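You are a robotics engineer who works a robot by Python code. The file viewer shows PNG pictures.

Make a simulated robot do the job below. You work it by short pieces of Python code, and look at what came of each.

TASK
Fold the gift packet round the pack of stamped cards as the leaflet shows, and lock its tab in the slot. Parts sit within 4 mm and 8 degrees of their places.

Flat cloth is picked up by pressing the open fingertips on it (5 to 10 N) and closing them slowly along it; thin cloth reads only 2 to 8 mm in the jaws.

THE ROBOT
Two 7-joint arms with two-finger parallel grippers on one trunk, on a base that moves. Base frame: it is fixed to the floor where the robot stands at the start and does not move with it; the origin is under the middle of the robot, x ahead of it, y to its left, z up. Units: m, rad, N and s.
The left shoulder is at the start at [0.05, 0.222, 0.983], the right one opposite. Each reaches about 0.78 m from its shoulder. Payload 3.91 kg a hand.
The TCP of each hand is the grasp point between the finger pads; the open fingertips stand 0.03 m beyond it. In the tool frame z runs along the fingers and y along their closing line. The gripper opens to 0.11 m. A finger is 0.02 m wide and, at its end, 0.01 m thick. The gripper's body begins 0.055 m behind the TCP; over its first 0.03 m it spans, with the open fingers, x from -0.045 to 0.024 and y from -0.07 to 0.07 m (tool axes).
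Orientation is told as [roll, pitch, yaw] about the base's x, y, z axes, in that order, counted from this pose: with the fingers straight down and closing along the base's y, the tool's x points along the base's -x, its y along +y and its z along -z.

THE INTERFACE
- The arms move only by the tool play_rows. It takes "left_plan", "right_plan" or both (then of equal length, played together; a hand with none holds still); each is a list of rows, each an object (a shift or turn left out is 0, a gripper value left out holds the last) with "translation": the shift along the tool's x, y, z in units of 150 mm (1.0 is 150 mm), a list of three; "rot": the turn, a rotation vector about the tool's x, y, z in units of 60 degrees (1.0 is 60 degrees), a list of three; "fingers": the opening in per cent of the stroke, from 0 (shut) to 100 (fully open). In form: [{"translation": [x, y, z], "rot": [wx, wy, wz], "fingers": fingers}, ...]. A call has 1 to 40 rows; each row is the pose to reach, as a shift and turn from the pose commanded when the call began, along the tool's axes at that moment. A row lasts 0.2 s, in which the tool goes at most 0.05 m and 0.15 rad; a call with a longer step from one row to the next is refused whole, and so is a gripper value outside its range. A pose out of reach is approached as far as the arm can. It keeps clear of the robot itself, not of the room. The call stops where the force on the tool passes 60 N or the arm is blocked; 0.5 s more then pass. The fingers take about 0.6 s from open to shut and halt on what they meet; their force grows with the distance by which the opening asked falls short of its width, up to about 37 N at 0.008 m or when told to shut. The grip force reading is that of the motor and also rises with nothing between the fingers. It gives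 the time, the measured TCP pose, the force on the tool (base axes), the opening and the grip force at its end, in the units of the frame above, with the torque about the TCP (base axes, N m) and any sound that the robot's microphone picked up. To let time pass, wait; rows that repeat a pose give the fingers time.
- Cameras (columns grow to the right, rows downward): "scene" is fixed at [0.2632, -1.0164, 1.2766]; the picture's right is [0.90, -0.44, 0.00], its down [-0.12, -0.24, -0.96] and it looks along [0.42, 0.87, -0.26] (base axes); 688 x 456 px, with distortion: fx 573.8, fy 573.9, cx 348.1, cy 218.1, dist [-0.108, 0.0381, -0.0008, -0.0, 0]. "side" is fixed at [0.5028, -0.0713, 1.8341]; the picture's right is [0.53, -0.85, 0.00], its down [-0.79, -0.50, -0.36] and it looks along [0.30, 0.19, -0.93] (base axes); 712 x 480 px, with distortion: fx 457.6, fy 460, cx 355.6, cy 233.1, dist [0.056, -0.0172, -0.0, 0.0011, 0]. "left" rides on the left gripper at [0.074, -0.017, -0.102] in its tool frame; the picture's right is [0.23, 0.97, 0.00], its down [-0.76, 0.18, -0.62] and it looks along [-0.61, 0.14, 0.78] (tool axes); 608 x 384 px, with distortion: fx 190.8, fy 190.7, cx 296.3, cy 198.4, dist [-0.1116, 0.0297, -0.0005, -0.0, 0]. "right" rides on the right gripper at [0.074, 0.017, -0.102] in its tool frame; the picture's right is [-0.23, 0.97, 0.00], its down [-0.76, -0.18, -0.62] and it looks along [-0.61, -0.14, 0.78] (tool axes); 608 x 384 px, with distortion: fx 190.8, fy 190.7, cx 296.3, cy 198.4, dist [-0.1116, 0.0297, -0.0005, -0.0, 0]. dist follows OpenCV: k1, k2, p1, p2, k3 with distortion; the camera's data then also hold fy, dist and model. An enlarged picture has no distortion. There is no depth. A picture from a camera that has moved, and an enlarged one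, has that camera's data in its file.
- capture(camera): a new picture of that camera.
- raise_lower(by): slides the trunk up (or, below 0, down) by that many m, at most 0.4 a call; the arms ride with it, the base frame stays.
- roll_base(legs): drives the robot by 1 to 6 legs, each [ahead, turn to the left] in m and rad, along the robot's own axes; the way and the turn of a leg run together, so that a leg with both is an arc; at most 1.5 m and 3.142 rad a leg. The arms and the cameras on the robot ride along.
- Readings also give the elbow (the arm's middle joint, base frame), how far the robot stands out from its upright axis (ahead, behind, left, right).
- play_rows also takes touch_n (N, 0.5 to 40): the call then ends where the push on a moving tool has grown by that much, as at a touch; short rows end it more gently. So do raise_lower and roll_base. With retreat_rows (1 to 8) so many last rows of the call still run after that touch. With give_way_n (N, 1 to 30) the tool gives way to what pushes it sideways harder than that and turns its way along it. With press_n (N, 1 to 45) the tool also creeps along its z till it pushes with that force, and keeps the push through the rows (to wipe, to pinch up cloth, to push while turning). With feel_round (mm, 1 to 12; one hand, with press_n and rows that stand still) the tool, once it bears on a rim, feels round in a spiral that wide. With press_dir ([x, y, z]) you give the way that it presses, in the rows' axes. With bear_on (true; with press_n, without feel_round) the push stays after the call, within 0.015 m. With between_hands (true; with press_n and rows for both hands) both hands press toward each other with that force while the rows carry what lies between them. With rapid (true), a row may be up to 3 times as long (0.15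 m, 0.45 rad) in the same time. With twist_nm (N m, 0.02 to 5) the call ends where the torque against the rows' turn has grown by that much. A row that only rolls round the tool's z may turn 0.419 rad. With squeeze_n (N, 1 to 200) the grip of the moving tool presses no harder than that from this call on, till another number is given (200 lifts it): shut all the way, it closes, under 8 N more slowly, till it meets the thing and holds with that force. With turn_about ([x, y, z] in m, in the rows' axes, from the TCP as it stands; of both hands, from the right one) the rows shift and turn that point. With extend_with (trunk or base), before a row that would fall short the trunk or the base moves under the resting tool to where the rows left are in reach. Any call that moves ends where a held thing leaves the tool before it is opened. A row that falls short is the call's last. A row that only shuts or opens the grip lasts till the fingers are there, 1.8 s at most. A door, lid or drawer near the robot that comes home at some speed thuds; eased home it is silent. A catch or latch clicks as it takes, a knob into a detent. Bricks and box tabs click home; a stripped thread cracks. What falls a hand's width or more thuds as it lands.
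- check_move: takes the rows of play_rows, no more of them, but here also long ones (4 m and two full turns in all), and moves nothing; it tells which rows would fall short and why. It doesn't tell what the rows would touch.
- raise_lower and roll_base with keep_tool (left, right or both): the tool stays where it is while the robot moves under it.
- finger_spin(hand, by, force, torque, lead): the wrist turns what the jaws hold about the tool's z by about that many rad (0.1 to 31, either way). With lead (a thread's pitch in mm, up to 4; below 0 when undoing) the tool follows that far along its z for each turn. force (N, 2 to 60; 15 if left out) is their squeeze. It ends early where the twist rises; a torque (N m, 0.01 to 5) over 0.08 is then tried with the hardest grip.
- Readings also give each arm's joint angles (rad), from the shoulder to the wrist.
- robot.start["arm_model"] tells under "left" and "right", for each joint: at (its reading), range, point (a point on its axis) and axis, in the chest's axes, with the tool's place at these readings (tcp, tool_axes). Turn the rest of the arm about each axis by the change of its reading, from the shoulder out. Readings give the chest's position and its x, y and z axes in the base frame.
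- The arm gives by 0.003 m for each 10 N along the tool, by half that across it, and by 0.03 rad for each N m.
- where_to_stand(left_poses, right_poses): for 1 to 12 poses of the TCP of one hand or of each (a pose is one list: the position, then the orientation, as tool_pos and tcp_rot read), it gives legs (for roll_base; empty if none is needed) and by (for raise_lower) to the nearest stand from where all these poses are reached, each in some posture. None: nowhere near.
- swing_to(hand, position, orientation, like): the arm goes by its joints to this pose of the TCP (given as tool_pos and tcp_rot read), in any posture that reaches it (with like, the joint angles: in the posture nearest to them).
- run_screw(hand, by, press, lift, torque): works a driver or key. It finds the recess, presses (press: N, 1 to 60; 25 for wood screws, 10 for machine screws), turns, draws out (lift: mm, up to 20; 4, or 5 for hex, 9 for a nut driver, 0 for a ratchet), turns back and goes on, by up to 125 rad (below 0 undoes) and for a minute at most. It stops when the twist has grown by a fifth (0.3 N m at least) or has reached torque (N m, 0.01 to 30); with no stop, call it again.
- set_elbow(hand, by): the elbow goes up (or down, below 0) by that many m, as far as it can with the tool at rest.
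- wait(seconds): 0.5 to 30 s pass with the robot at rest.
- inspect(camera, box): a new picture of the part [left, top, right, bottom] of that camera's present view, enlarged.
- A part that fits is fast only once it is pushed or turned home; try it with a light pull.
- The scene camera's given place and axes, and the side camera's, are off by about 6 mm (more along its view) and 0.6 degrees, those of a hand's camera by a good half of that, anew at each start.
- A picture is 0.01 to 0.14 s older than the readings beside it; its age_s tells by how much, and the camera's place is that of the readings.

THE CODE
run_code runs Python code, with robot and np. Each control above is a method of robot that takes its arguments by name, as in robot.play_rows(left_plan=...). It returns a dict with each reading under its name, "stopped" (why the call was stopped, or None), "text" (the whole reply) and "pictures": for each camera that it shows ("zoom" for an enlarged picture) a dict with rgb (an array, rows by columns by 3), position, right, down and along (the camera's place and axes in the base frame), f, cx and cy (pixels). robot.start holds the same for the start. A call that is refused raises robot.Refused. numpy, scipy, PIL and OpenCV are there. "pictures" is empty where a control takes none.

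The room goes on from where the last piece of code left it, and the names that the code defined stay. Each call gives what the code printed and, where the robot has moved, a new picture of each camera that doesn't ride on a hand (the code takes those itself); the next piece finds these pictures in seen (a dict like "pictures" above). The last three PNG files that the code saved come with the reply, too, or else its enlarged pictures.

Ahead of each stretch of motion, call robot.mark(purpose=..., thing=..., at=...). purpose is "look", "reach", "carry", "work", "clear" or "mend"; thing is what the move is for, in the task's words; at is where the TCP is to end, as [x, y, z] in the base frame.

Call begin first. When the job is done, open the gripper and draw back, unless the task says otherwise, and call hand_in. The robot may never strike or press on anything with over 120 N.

Request:
begin()

```text
The code runs in /workdir/runs/start0.
clock: 0.0
left_tool_pos: [0.3782, 0.1448, 1.0522]
left_tcp_rot: [0.0, 0.0, 0.003]
left_contact_force: [0.4, 0.3, 0.5]
left_moment: [-0.02, 0.0, -0.01]
left_gripper_width: 0.1101
left_gripper_force: 0.1
left_joint angles: [2.08, 0.616, -1.353, 1.662, -1.066, 2.011, -1.93]
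left_elbow: [0.2718, 0.3758, 1.1112]
right_tool_pos: [0.4646, -0.2435, 1.058]
right_tcp_rot: [0.001, -0.002, 0.0]
right_contact_force: [0.0, -0.2, 0.1]
right_moment: [-0.01, 0.01, 0.03]
right_gripper_width: 0.1098
right_gripper_force: 0.1
right_joint angles: [2.164, 0.677, -1.609, 1.293, -1.196, 2.011, -2.45]
right_elbow: [0.2517, -0.3914, 1.12]
trunk travel left (down, up): [-0.225, 0.257]
robot x, y, heading: [-0.0006, 0.0003, 0.004]
stands out: [0.511, 0.293, 0.445, 0.456]
chest position: [0.0005, -0.0009, 0.9833]
chest axes: [[1.0, 0.0, 0.0], [0.0, 1.0, 0.0], [0.0, 0.0, 1.0]]
at 0 s; pictures: scene, side
```

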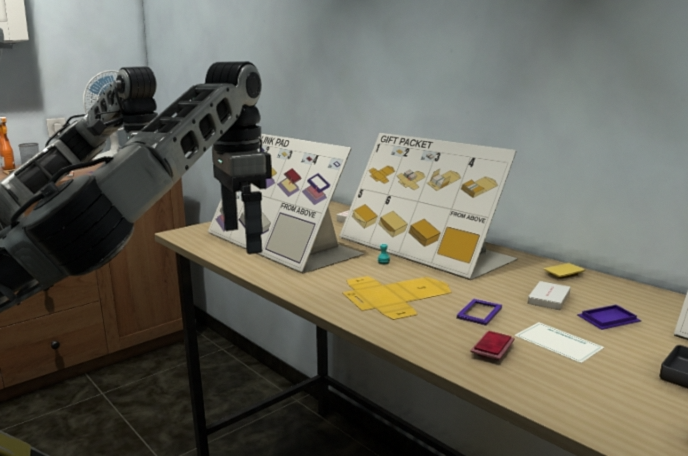

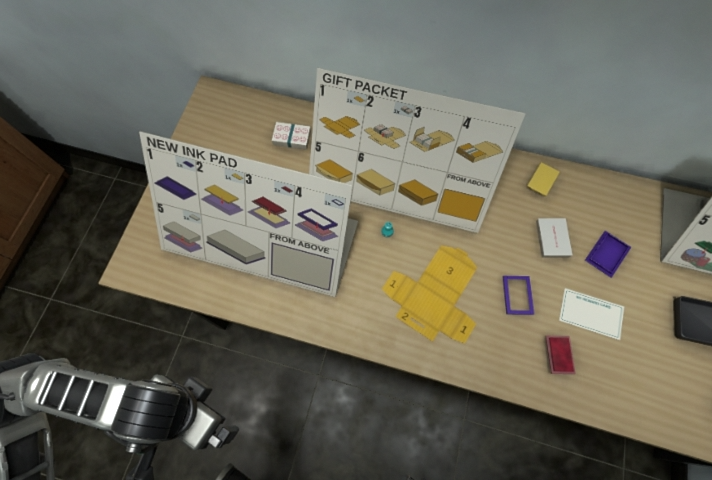

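```python
from PIL import Image
import cv2, json
def sv(p,name): Image.fromarray(p['rgb']).save(name)
def zoom(cam,box,name):
    r=robot.inspect(camera=cam,box=box)
    p=r['pictures']['zoom']; sv(p,name); return p
print(robot.start.keys())
z1=zoom('side',[305,60,530,240],'a.png')
z2=zoom('scene',[335,125,525,285],'b.png')
z3=zoom('side',[375,235,495,355],'c.png')
print({k:v for k,v in z1.items() if k!='rgb'}, z1['rgb'].shape)
```

```text
dict_keys(['stopped', 'text', 'clock', 'left_tool_pos', 'left_tcp_rot', 'left_contact_force', 'left_moment', 'left_gripper_width', 'left_gripper_force', 'left_joint angles', 'left_elbow', 'right_tool_pos', 'right_tcp_rot', 'right_contact_force', 'right_moment', 'right_gripper_width', 'right_gripper_force', 'right_joint angles', 'right_elbow', 'trunk travel left (down, up)', 'robot x, y, heading', 'stands out', 'chest position', 'chest axes', 'pictures', 'arm_model'])
{'position': array([ 0.5028, -0.0713,  1.8341]), 'right': array([ 0.5315, -0.8471,  0.    ]), 'down': array([-0.7908, -0.4962, -0.3584]), 'along': array([ 0.3036,  0.1905, -0.9336]), 'f': 1238.4, 'cx': 190.5, 'cy': 462.3, 'age_s': 0.135} (481, 712, 3)
at 0 s; pictures: a.png, b.png, c.png
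```

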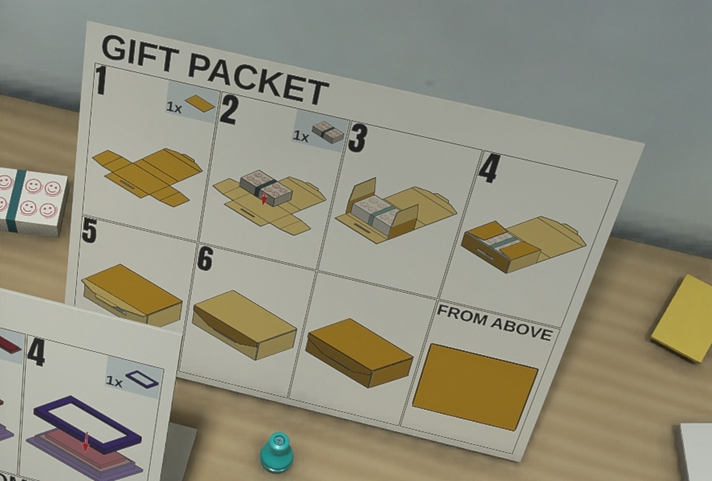

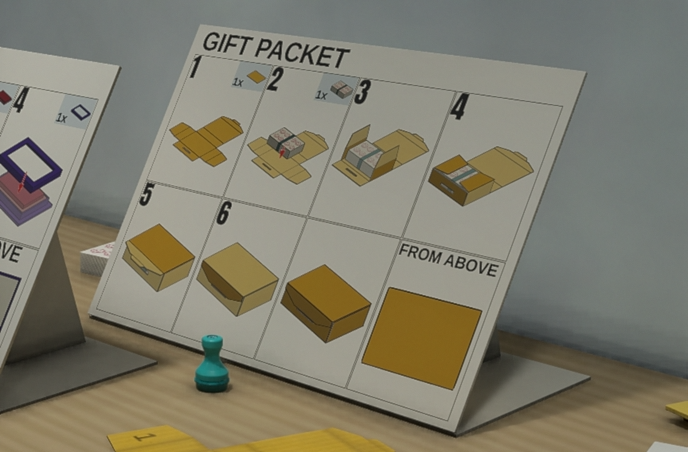

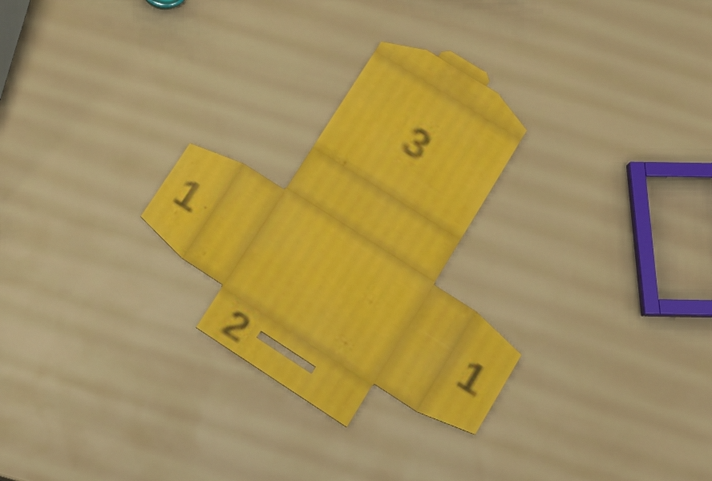

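```python
z1=zoom('side',[315,85,415,160],'a.png')
z2=zoom('side',[405,100,515,180],'b.png')
z3=zoom('side',[305,140,445,220],'c.png')
```

```text
at 0 s; pictures: a.png, b.png, c.png
```

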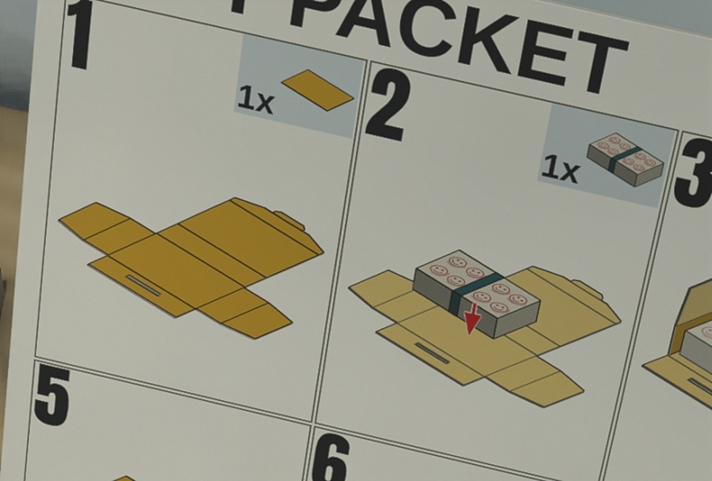

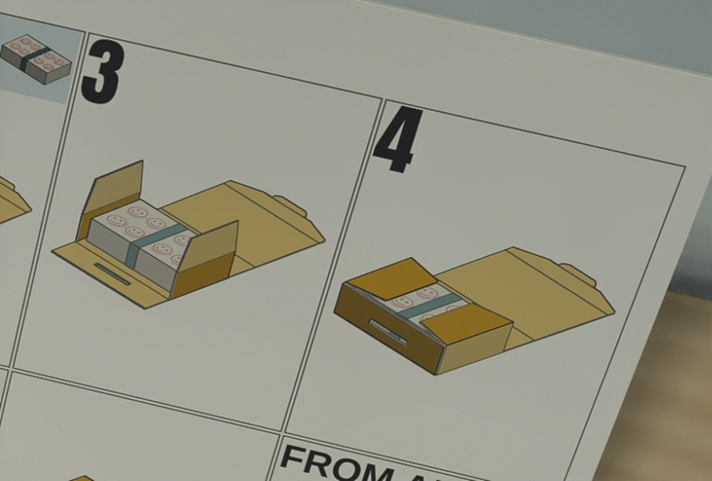

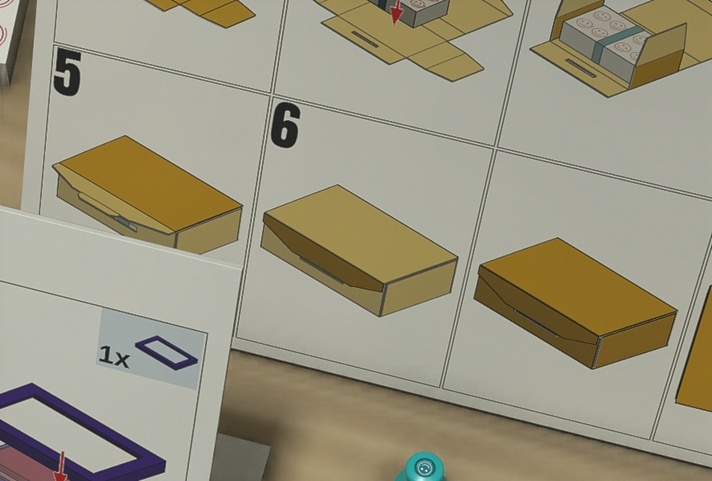

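```python
z1=zoom('scene',[345,190,445,255],'a.png')
z2=zoom('side',[250,100,340,165],'b.png')
z3=zoom('scene',[335,260,465,335],'c.png')
```

```text
at 0 s; pictures: a.png, b.png, c.png
```

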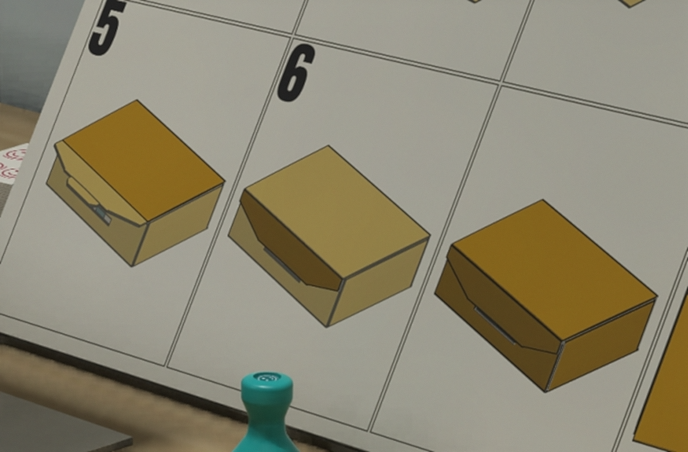

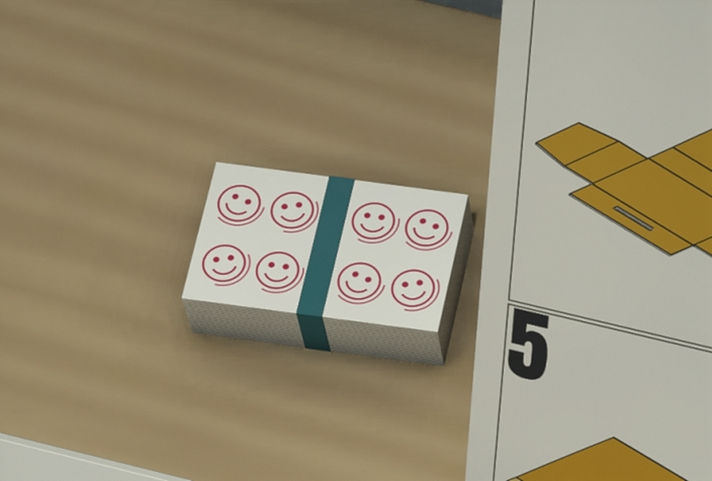

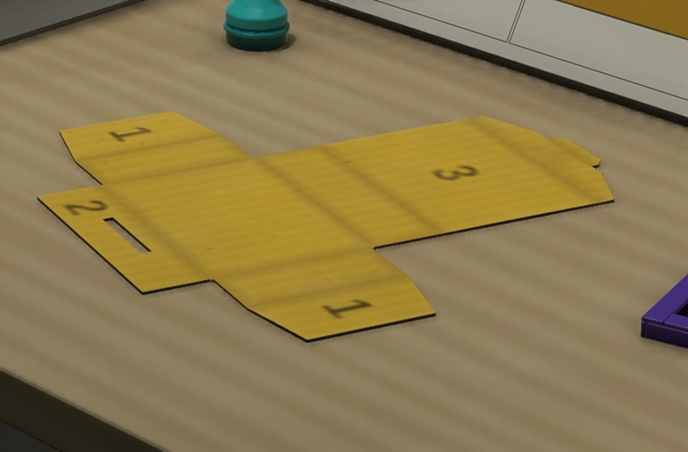

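```python
def ray(p,u,v):
    if 'dist' in p and p.get('dist') is not None:
        K=np.array([[p['f'],0,p['cx']],[0,p.get('fy',p['f']),p['cy']],[0,0,1]])
        x,y=cv2.undistortPoints(np.array([[[u,v]]],float),K,np.array(p['dist'],float))[0,0]
    else:
        x=(u-p['cx'])/p['f']; y=(v-p['cy'])/p['f']
    d=np.array(p['along'])+x*np.array(p['right'])+y*np.array(p['down'])
    return np.array(p['position'],float), d/np.linalg.norm(d)
def onz(p,u,v,z):
    o,d=ray(p,u,v); return o+d*(z-o[2])/d[2]
def tri(obs):
    A=np.zeros((3,3));b=np.zeros(3);rs=[]
    for p,u,v in obs:
        o,d=ray(p,u,v);M=np.eye(3)-np.outer(d,d);A+=M;b+=M@o;rs.append((o,M))
    X=np.linalg.solve(A,b)
    return X,[np.linalg.norm(M@(X-o)) for o,M in rs]
def proj(p,X):
    X=np.atleast_2d(X)-np.array(p['position'])
    c=np.stack([X@np.array(p['right']),X@np.array(p['down']),X@np.array(p['along'])],1)
    K=np.array([[p['f'],0,p['cx']],[0,p.get('fy',p['f']),p['cy']],[0,0,1]])
    dist=np.array(p['dist'],float) if p.get('dist') is not None else np.zeros(5)
    return cv2.projectPoints(c,np.zeros(3),np.zeros(3),K,dist)[0][:,0]
np.set_printoptions(precision=4,suppress=True,linewidth=150)
S0=zoom('side',[375,235,495,355],'s0.png')
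C0=zoom('scene',[335,260,465,335],'c0.png')
pairs={'L far':((191,144),(172,111)),'L near':((141,217),(60,130)),'F left':((196,326),(38,199)),'F right':((348,426),(142,292)),
'R near':((476,433),(307,340)),'R far':((521,355),(436,314)),'base FR':((374,384),(214,280)),'base BR':((437,286),(374,247)),'base BL':((287,188),(254,157)),'base FL':((223,285),(103,184)),
'lid R':((526,131),(613,200)),'lid L':((380,42),(482,116))}
for k,(a,b) in pairs.items():
    print(k,*tri([(S0,*a),(C0,*b)]))
print({k:(v if k!='rgb' else v.shape) for k,v in robot.start['pictures']['side'].items()})
print(robot.start['arm_model'])
l=robot.capture(camera='left')['pictures']['left']; sv(l,'l.png')
r=robot.capture(camera='right')['pictures']['right']; sv(r,'r.png')
```

```text
L far [0.8052 0.0091 0.8278] [np.float64(0.006671638299946448), np.float64(0.006671638299946306)]
L near [0.7545 0.0112 0.8276] [np.float64(0.007150817443492993), np.float64(0.007150817443493242)]
F left [ 0.7182 -0.0452  0.8257] [np.float64(0.006669473962180067), np.float64(0.006669473962180062)]
F right [ 0.7142 -0.1411  0.827 ] [np.float64(0.005959255080089087), np.float64(0.005959255080089263)]
R near [ 0.747  -0.2009  0.8269] [np.float64(0.005736128819584811), np.float64(0.005736128819584715)]
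R far [ 0.7975 -0.2028  0.8268] [np.float64(0.006184111346237546), np.float64(0.0061841113462374996)]
base FR [ 0.7418 -0.1426  0.8265] [np.float64(0.006539156853851647), np.float64(0.0065391568538514565)]
base BR [ 0.8066 -0.1465  0.8282] [np.float64(0.006378788809303494), np.float64(0.006378788809303576)]
base BL [ 0.8113 -0.0494  0.8276] [np.float64(0.006246532802780572), np.float64(0.006246532802780535)]
base FL [ 0.7453 -0.0465  0.8272] [np.float64(0.006771394697977511), np.float64(0.006771394697977508)]
lid R [ 0.9123 -0.1482  0.8275] [np.float64(0.006248994260294788), np.float64(0.0062489942602946885)]
lid L [ 0.9159 -0.0527  0.8278] [np.float64(0.006689894277151709), np.float64(0.006689894277151586)]
{'position': array([ 0.5028, -0.0713,  1.8341]), 'right': array([ 0.5315, -0.8471,  0.    ]), 'down': array([-0.7908, -0.4962, -0.3584]), 'along': array([ 0.3036,  0.1905, -0.9336]), 'f': 457.6, 'cx': 355.6, 'cy': 233.1, 'fy': 460.0, 'dist': array([ 0.056 , -0.0172, -0.    ,  0.0011,  0.    ]), 'model': 'radial', 'age_s': 0.135, 'rgb': (480, 712, 3)}
{'left': {'at': [2.07956, 0.6154, -1.35211, 1.66243, -1.06552, 2.00992, -1.93068], 'range': [[-1.15192, 2.96706], [-0.40143, 2.56563], [-2.56563, 2.56563], [0.03491, 2.51327], [-2.86234, 2.86234], [-2.00713, 2.00713], [-3.00197, 3.00197]], 'point': [[0.05, 0.1578, 0.0], [0.05, 0.2222, 0.0], [0.1137, 0.2738, 0.0355], [0.27, 0.3781, 0.1277], [0.3143, 0.3101, 0.1757], [0.3769, 0.1443, 0.259], [0.3769, 0.1443, 0.204]], 'axis': [[0.0, -1.0, 0.0], [-0.4871, 0.0, 0.8733], [-0.7131, -0.5772, -0.3978], [0.5849, -0.1772, -0.7915], [-0.3196, 0.8466, -0.4257], [0.9355, 0.3534, 0.0007], [-0.0008, 0.0003, 1.0]], 'slides': [False, False, False, False, False, False, False], 'tcp': [0.3771, 0.1443, 0.069], 'tool_axes': [[-1.0, -0.0014, -0.0008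], [-0.0014, 1.0, -0.0003], [0.0008, -0.0003, -1.0]]}, 'right': {'at': [2.16456, 0.67789, -1.60972, 1.29346, -1.1952, 2.00992, -2.44974], 'range': [[-1.15192, 2.96706], [-0.40143, 2.56563], [-2.56563, 2.56563], [0.03491, 2.51327], [-2.86234, 2.86234], [-2.00713, 2.00713], [-3.00197, 3.00197]], 'point': [[0.05, -0.1578, 0.0], [0.05, -0.2222, 0.0], [0.1076, -0.2782, 0.0389], [0.2529, -0.3933, 0.1361], [0.3267, -0.3565, 0.1819], [0.4632, -0.2435, 0.2653], [0.4632, -0.2435, 0.2103]], 'axis': [[0.0, -1.0, 0.0], [0.5595, 0.0, -0.8288], [0.6456, -0.6271, 0.4358], [-0.5389, 0.0303, 0.8418], [0.6972, 0.5769, 0.4256], [-0.6375, 0.7705, -0.0001], [0.0004, 0.0002, -1.0]], 'slides': [False, False, False, False, False, False, False], 'tcp': [0.4633, -0.2434, 0.0753], 'tool_axes': [[-1.0, 0.0006, -0.0004], [0.0006, 1.0, 0.0002], [0.0004, 0.0002, -1.0]]}}
at 0 s; pictures: c0.png, l.png, r.png
```

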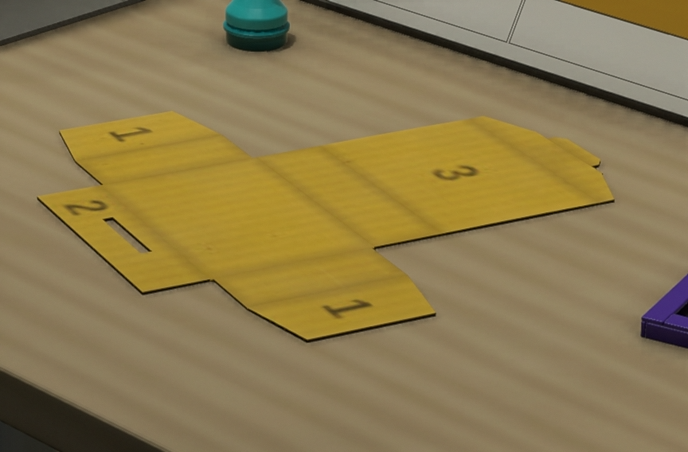

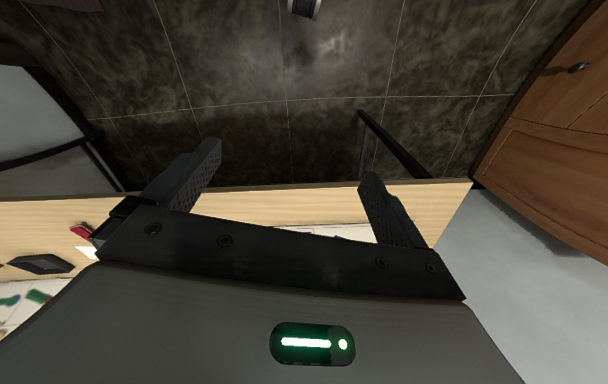

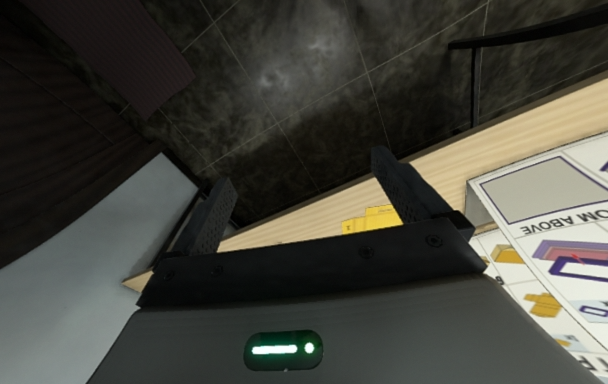

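```python
S=robot.capture(camera='side')['pictures']['side']; C=robot.capture(camera='scene')['pictures']['scene']
def ortho(p,x0,x1,y0,y1,z,res,grid=0.05):
    xs=np.arange(x1,x0,-res); ys=np.arange(y1,y0,-res)
    X,Y=np.meshgrid(xs,ys,indexing='ij')
    P=np.stack([X.ravel(),Y.ravel(),np.full(X.size,z)],1)
    uv=proj(p,P).reshape(X.shape+(2,)).astype(np.float32)
    im=cv2.remap(p['rgb'],uv[...,0],uv[...,1],cv2.INTER_CUBIC).copy()
    if grid:
        ov=im.copy()
        for x in np.arange(np.ceil(x0/grid)*grid,x1,grid):
            r=int(round((x1-x)/res)); cv2.line(ov,(0,r),(im.shape[1],r),(0,0,255),1); cv2.putText(im,'%.2f'%x,(0,r-2),0,0.4,(255,0,0),1); cv2.putText(ov,'%.2f'%x,(0,r-2),0,0.4,(255,0,0),1)
        for y in np.arange(np.ceil(y0/grid)*grid,y1,grid):
            c=int(round((y1-y)/res)); cv2.line(ov,(c,0),(c,im.shape[0]),(0,0,255),1); cv2.putText(im,'%.2f'%y,(c+2,12),0,0.4,(255,0,0),1); cv2.putText(ov,'%.2f'%y,(c+2,12),0,0.4,(255,0,0),1)
        im=cv2.addWeighted(im,0.65,ov,0.35,0)
    return im
Image.fromarray(ortho(S,0.5,1.35,-0.7,0.7,0.827,0.00125,0.1)).save('a.png')
S1=zoom('side',[90,50,400,310],'b.png')
C1=zoom('scene',[150,120,400,290],'c.png')
```

```text
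at 0 s; pictures: a.png, b.png, c.png
```

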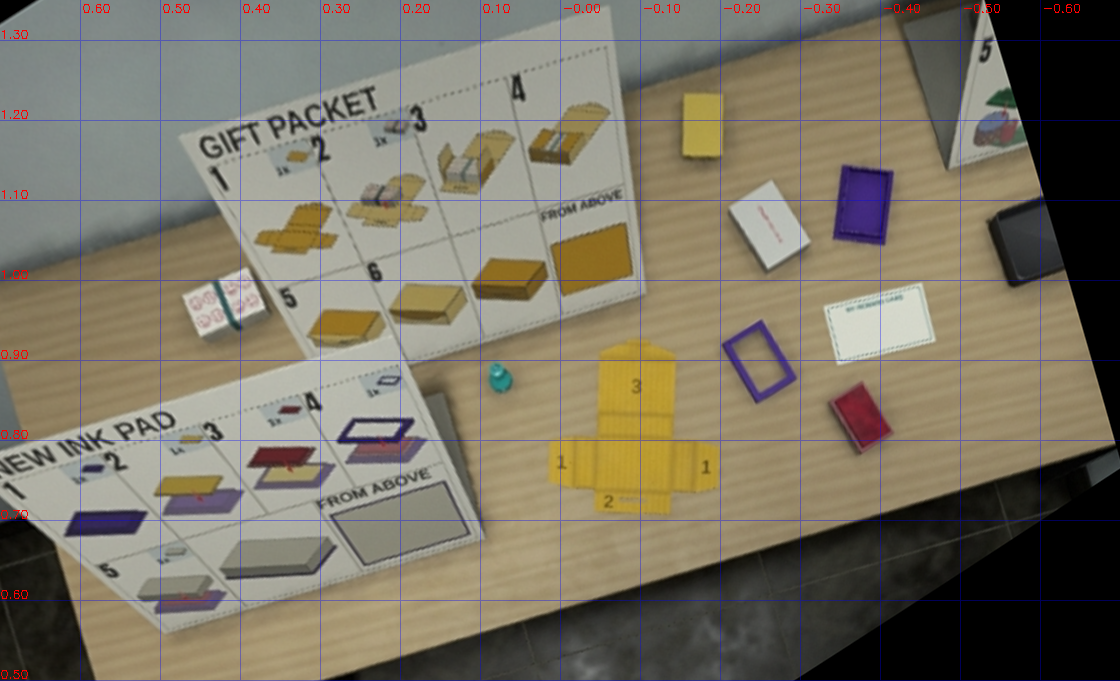

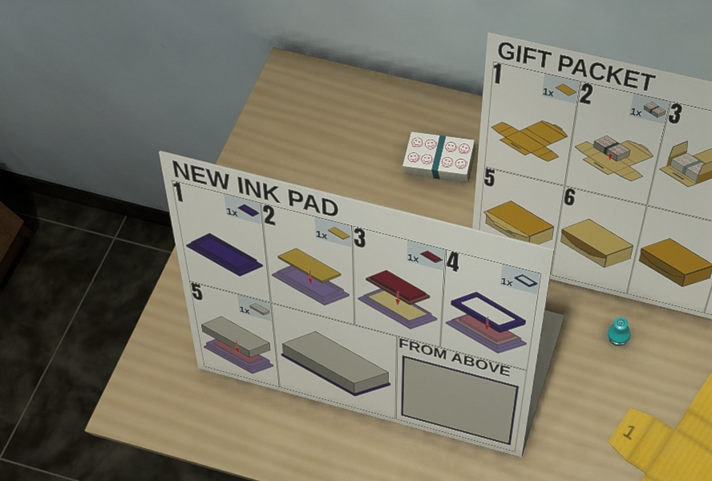

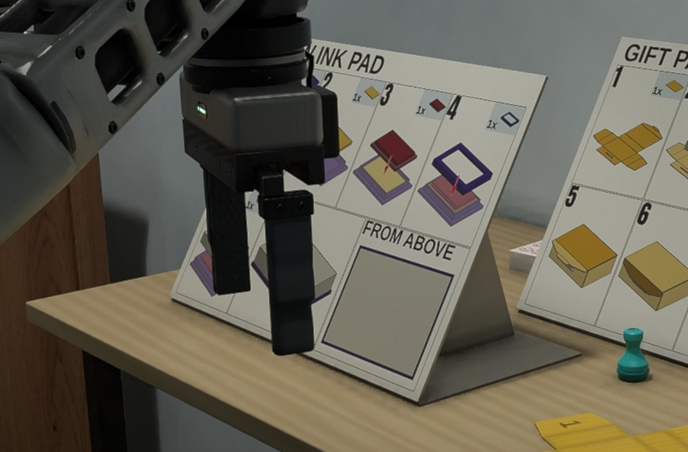

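```python
S2=zoom('side',[305,60,530,240],'a.png')
C2=zoom('scene',[335,125,525,285],'b.png')
print('gift TL',tri([(S2,87,21),(C2,201,24)]))
print('gift TR',tri([(S2,645,144),(C2,587,71)]))
print('gift BR',tri([(S2,520,461),(C2,456,433)]))
print('gift BL', onz(C2,89,316,0.827))
print('ink TR',tri([(S1,554,246),(C1,548,75)]))
print('ink BR',tri([(S1,522,456),(C1,419,403)]))
print('ink BL',tri([(S1,198,368),(C1,171,299)]))
print('table corner',tri([(S1,85,431),(C1,26,303)]))
print('ink foot',tri([(S1,564,315),(C1,581,352)]))
X,_=tri([(S1,554,246),(C1,548,75)])
print('ink TL',onz(S1,160,151,X[2]))
print('table far left',onz(S1,274,47,0.827))
S3=zoom('side',[250,100,340,165],'c.png')
for uv in [(216,162),(469,195),(438,331),(182,297)]: print(onz(S3,*uv,0.827+0.025))
for uv in [(443,364),(192,332)]: print(onz(S3,*uv,0.827))
print(onz(S,100,285,0.827),onz(S,712,459,0.827))
```

```text
gift TL (array([1.0102, 0.3315, 1.0899]), [np.float64(0.0073535968448744885), np.float64(0.007353596844874449)])
gift TR (array([ 1.1304, -0.0679,  1.0897]), [np.float64(0.0059184907288530285), np.float64(0.005918490728853323)])
gift BR (array([ 0.9884, -0.1113,  0.8313]), [np.float64(0.006596099361417435), np.float64(0.006596099361417383)])
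gift BL [0.8821 0.2973 0.827 ]
ink TR (array([0.829 , 0.1344, 1.0887]), [np.float64(0.005557899715149705), np.float64(0.0055578997151497335)])
ink BR (array([0.6849, 0.0893, 0.8297]), [np.float64(0.007146830826936406), np.float64(0.0071468308269360134)])
ink BL (array([0.5668, 0.4899, 0.8288]), [np.float64(0.009287034644858045), np.float64(0.009287034644857901)])
table corner (array([0.4322, 0.5544, 0.8256]), [np.float64(0.008810112444058148), np.float64(0.008810112444058113)])
ink foot (array([0.8656, 0.1429, 0.8305]), [np.float64(0.007144975314272189), np.float64(0.0071449753142721)])
ink TL [0.7018 0.5331 1.0887]
table far left [0.9928 0.724  0.827 ]
[0.9687 0.4576 0.852 ]
[1.0034 0.3777 0.852 ]
[0.954  0.3566 0.852 ]
[0.9195 0.4363 0.852 ]
[0.9557 0.3588 0.827 ]
[0.9207 0.4382 0.827 ]
[0.4231 0.5514 0.827 ] [ 0.802  -0.6932  0.827 ]
at 0 s; pictures: a.png, b.png, c.png
```

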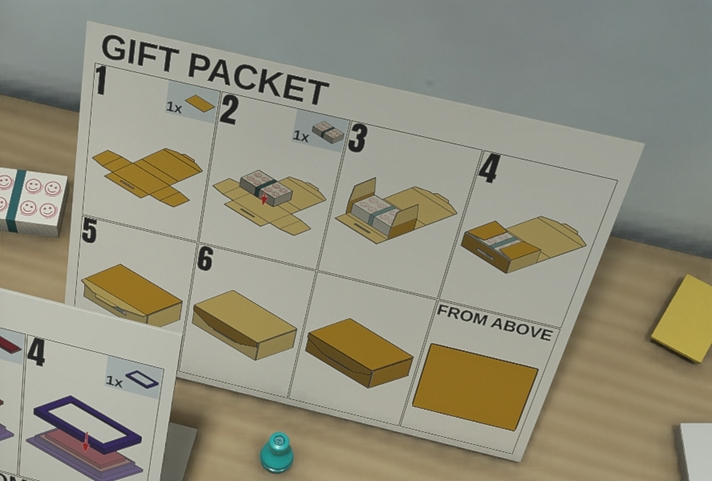

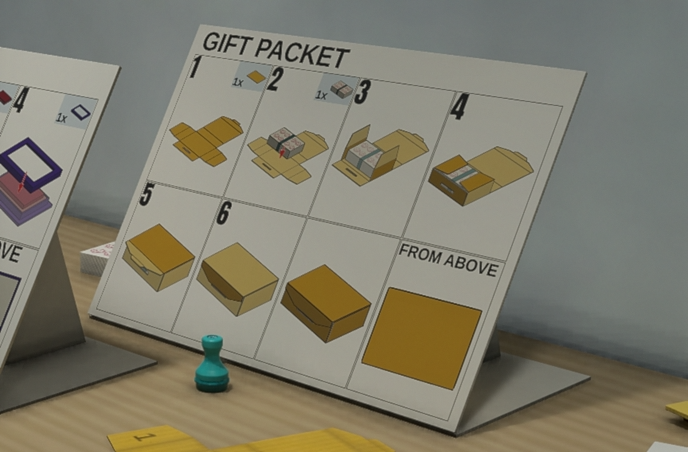

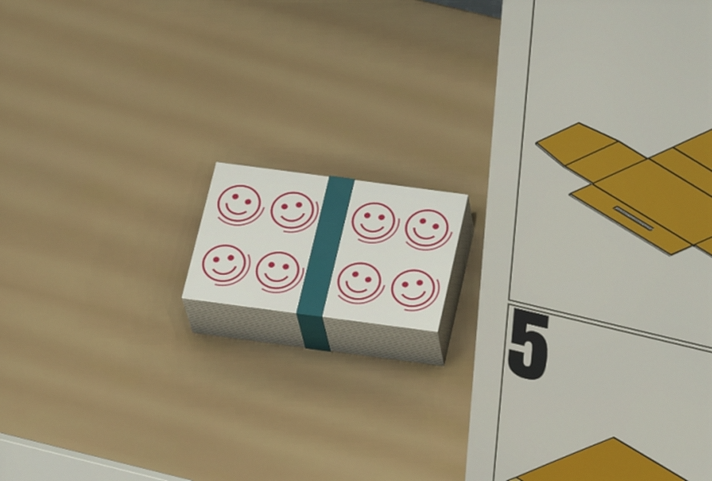

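```python
def zoom2(cam,box,name,k=2):
    p=robot.inspect(camera=cam,box=box)['pictures']['zoom']
    Image.fromarray(p['rgb']).resize((p['rgb'].shape[1]*k,p['rgb'].shape[0]*k),Image.LANCZOS).save(name); return p
a=zoom('side',[312,152,356,186],'a.png')
b=zoom('scene',[348,200,384,234],'b.png')
S4=robot.inspect(camera='side',box=[378,240,484,348])['pictures']['zoom']
S5=robot.inspect(camera='side',box=[405,238,485,305])['pictures']['zoom']
S6=robot.inspect(camera='side',box=[378,268,484,346])['pictures']['zoom']
print(S4['f'],S5['f'],S6['f'])
Image.fromarray(ortho(S4,0.70,0.94,-0.21,0.03,0.827,0.00022,0)).save('c.png')
```

```text
2056.4 3310.3 2845.4
at 0 s; pictures: a.png, b.png, c.png
```

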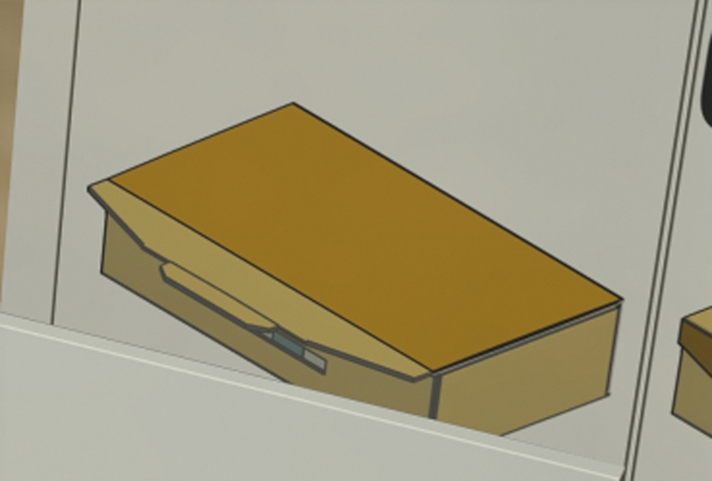

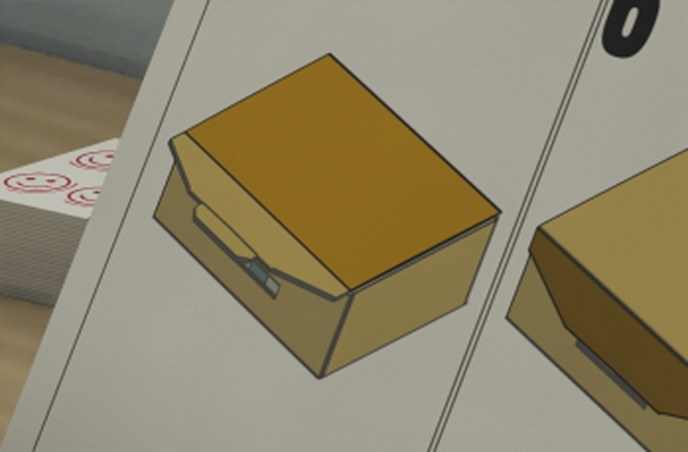

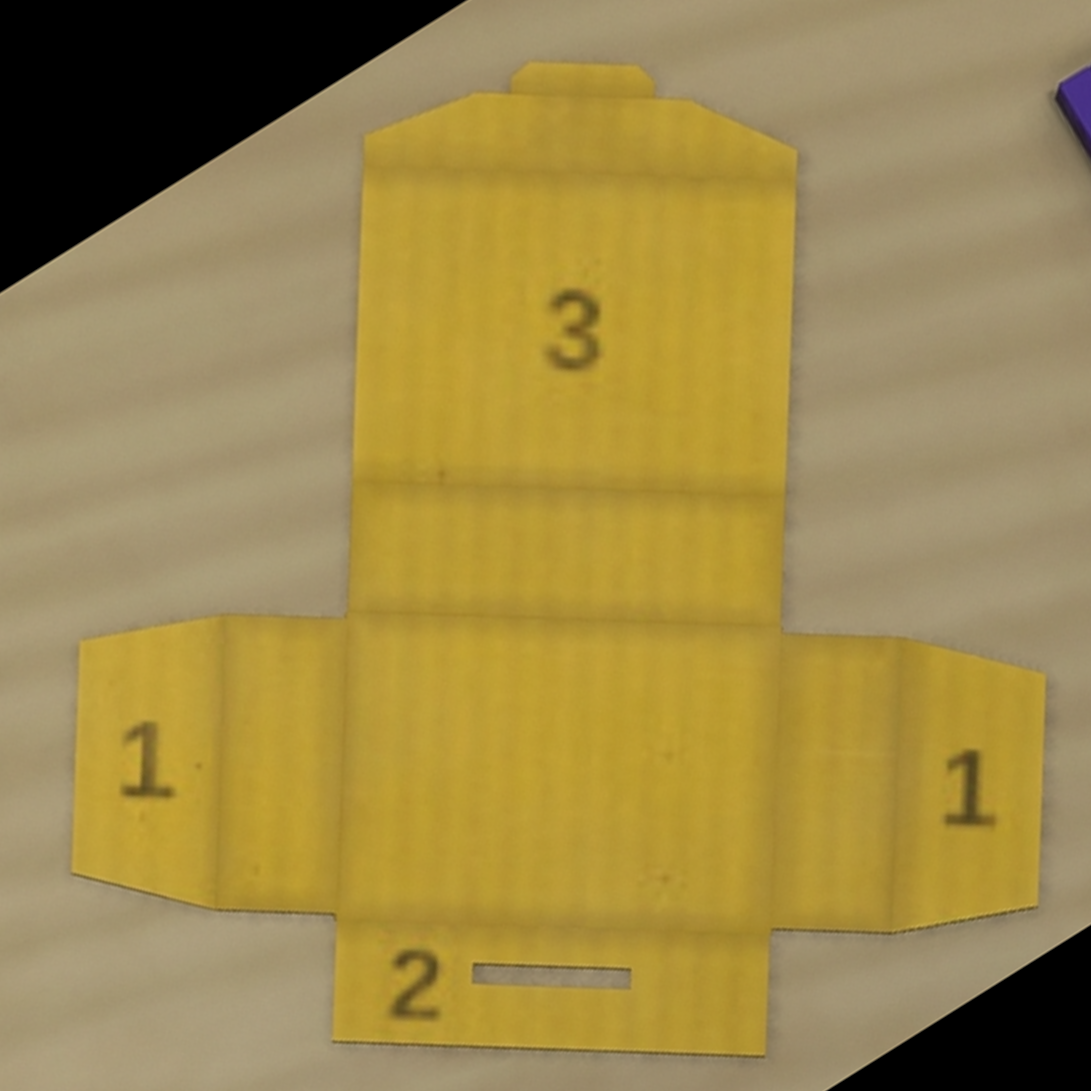

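```python
a=zoom('scene',[205,170,285,260],'a.png')
b=zoom('right',[340,130,460,240],'b.png')
c=zoom('scene',[150,50,330,270],'c.png')
```

```text
at 0 s; pictures: a.png, b.png, c.png
```

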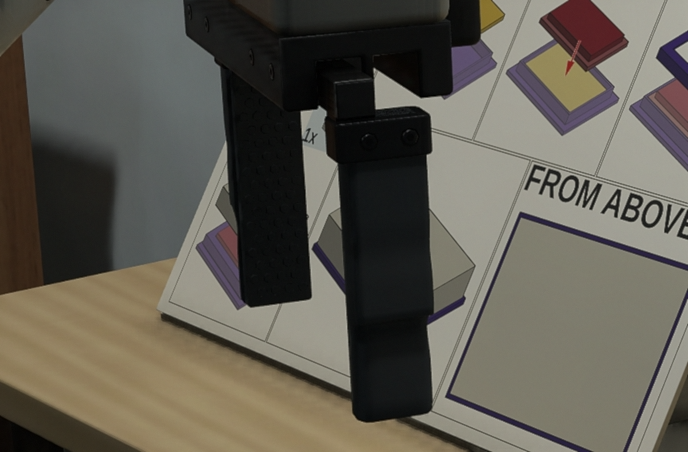

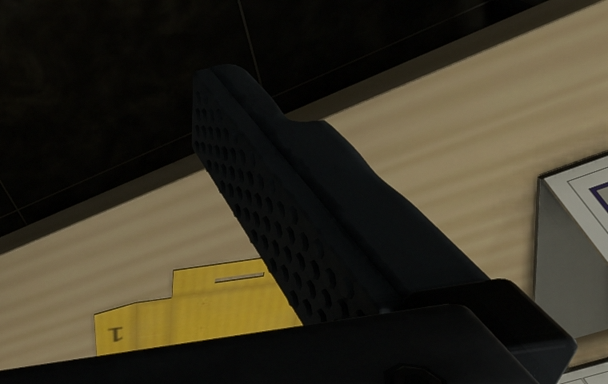

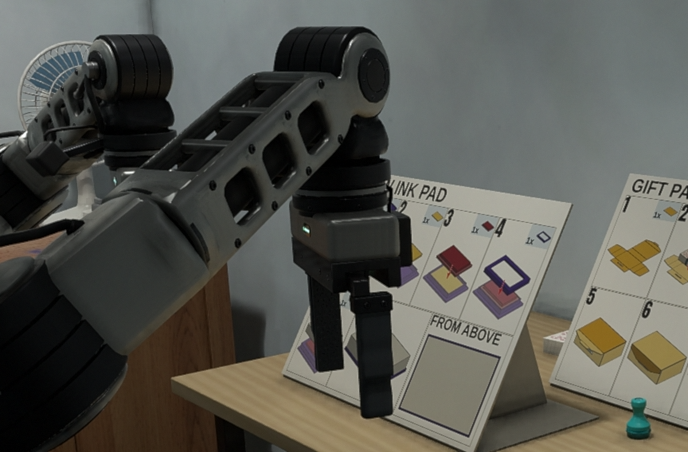

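```python
a=zoom('left',[150,0,500,200],'a.png')
b=zoom('scene',[0,200,420,456],'b.png')
c=zoom('right',[0,0,400,260],'c.png')
d2r=np.pi/180
print(robot.where_to_stand(left_poses=[[0.962,0.408,0.862,0,0,-67*d2r],[0.962,0.408,1.16,0,0,-67*d2r]])['text'])
print(robot.where_to_stand(left_poses=[[0.962,0.408,0.862,0,0,-67*d2r],[0.776,-0.096,0.862,0,0,-92*d2r]])['text'])
L0=robot.capture(camera='left')['pictures']['left']; R0=robot.capture(camera='right')['pictures']['right']
print({k:v for k,v in L0.items() if k!='rgb'})
print(onz(L0,305,17,0.02),onz(L0,290,10,0.05),onz(L0,320,12,0.05))
```

```text
legs: [[0.0, 0.197], [0.3824, 0.0], [0.0, -1.244]]
by: 0.2
legs: [[0.0, 0.197], [0.3824, 0.0], [0.0, -1.244]]
by: 0.0
{'position': array([0.3029, 0.1263, 1.1523]), 'right': array([-0.2284,  0.9735, -0.0012]), 'down': array([0.7609, 0.1793, 0.6236]), 'along': array([ 0.6073,  0.1415, -0.7818]), 'f': 190.8, 'cx': 296.3, 'cy': 198.4, 'fy': 190.7, 'dist': array([-0.1116,  0.0297, -0.0005, -0.    ,  0.    ]), 'model': 'radial', 'age_s': 0.141}
[0.1488 0.1293 0.02  ] [0.1447 0.0597 0.05  ] [0.1209 0.1886 0.05  ]
at 0 s; pictures: scene, side, a.png, b.png, c.png
```

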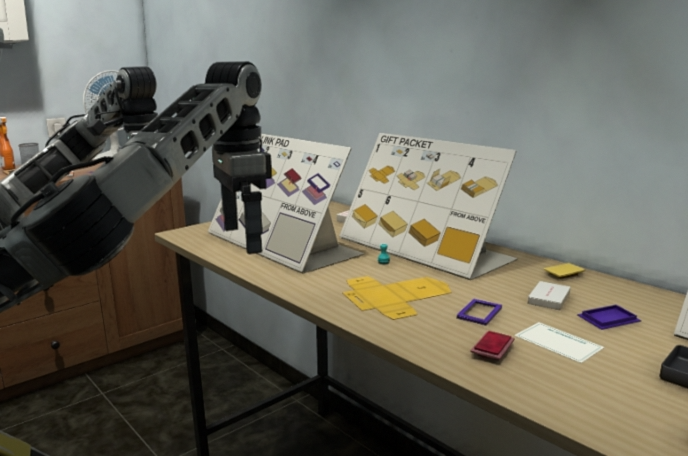

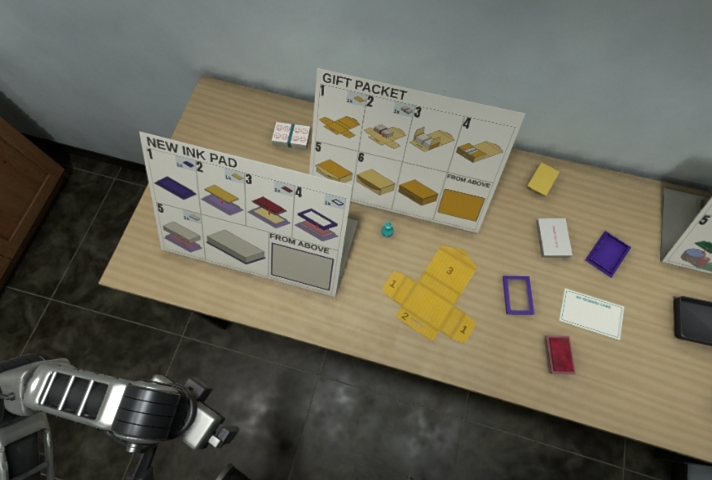

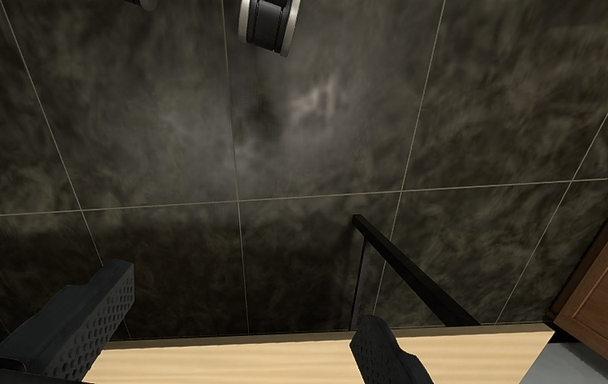

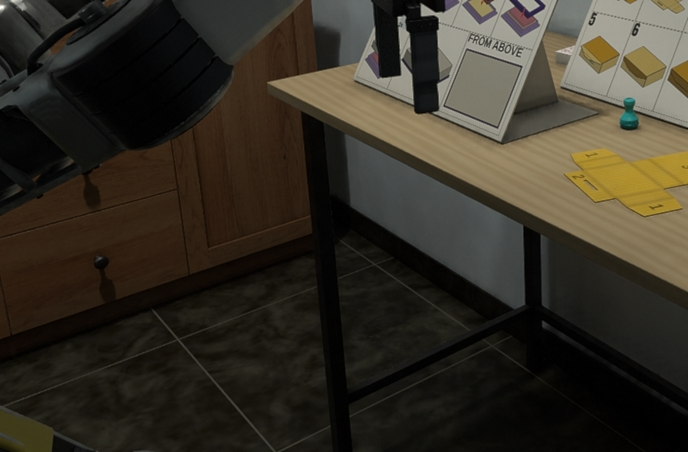

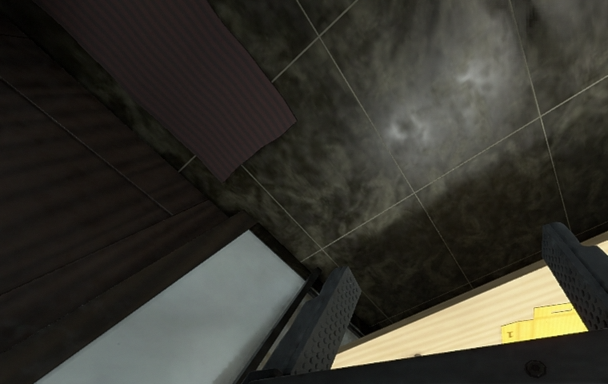

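```python
def zb(cam,box,name,g=0.45):
    p=robot.inspect(camera=cam,box=box)['pictures']['zoom']
    im=(255*(p['rgb']/255.)**g).astype(np.uint8); Image.fromarray(im).save(name); return p
a=zb('right',[355,135,425,185],'a.png')
b=zb('left',[345,160,415,210],'b.png')
c=zb('scene',[215,205,275,260],'c.png')
from scipy.spatial.transform import Rotation as Rot
from scipy.optimize import least_squares
AM=robot.start['arm_model']
def fk(h,q):
    m=AM[h]; R=np.eye(3); t=np.zeros(3); pts=[]
    for i in range(7):
        p=np.array(m['point'][i]); a=np.array(m['axis'][i]); a=a/np.linalg.norm(a)
        pts.append(R@p+t)
        Ri=Rot.from_rotvec(a*(q[i]-m['at'][i])).as_matrix()
        t=R@(p-Ri@p)+t; R=R@Ri
    return R@np.array(m['tcp'])+t, R@np.array(m['tool_axes']).T, np.array(pts)
R00=np.diag([-1.,1,-1])
def rpy2R(r): return Rot.from_euler('xyz',r).as_matrix()@R00
def R2rpy(R): return Rot.from_matrix(R@R00.T).as_euler('xyz')
print(fk('left',robot.start['left_joint angles']))
print(onz(L0,355,112,0.0))
print(onz(S,225,325,0.0), onz(S,65,172,0.0))
```

```text
(array([0.3773, 0.1448, 0.069 ]), array([[-1.    , -0.0035,  0.0007],
       [-0.0035,  1.    ,  0.001 ],
       [-0.0007,  0.001 , -1.    ]]), array([[0.05  , 0.1578, 0.    ],
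       [0.05  , 0.2222, 0.    ],
       [0.1137, 0.2738, 0.0355],
       [0.2699, 0.3782, 0.1277],
       [0.3143, 0.3103, 0.1757],
       [0.3771, 0.1446, 0.259 ],
       [0.3771, 0.1446, 0.204 ]]))
[0.4945 0.5201 0.    ]
[0.4949 0.5355 0.    ] [0.6581 1.5495 0.    ]
at 0 s; pictures: a.png, b.png, c.png
```

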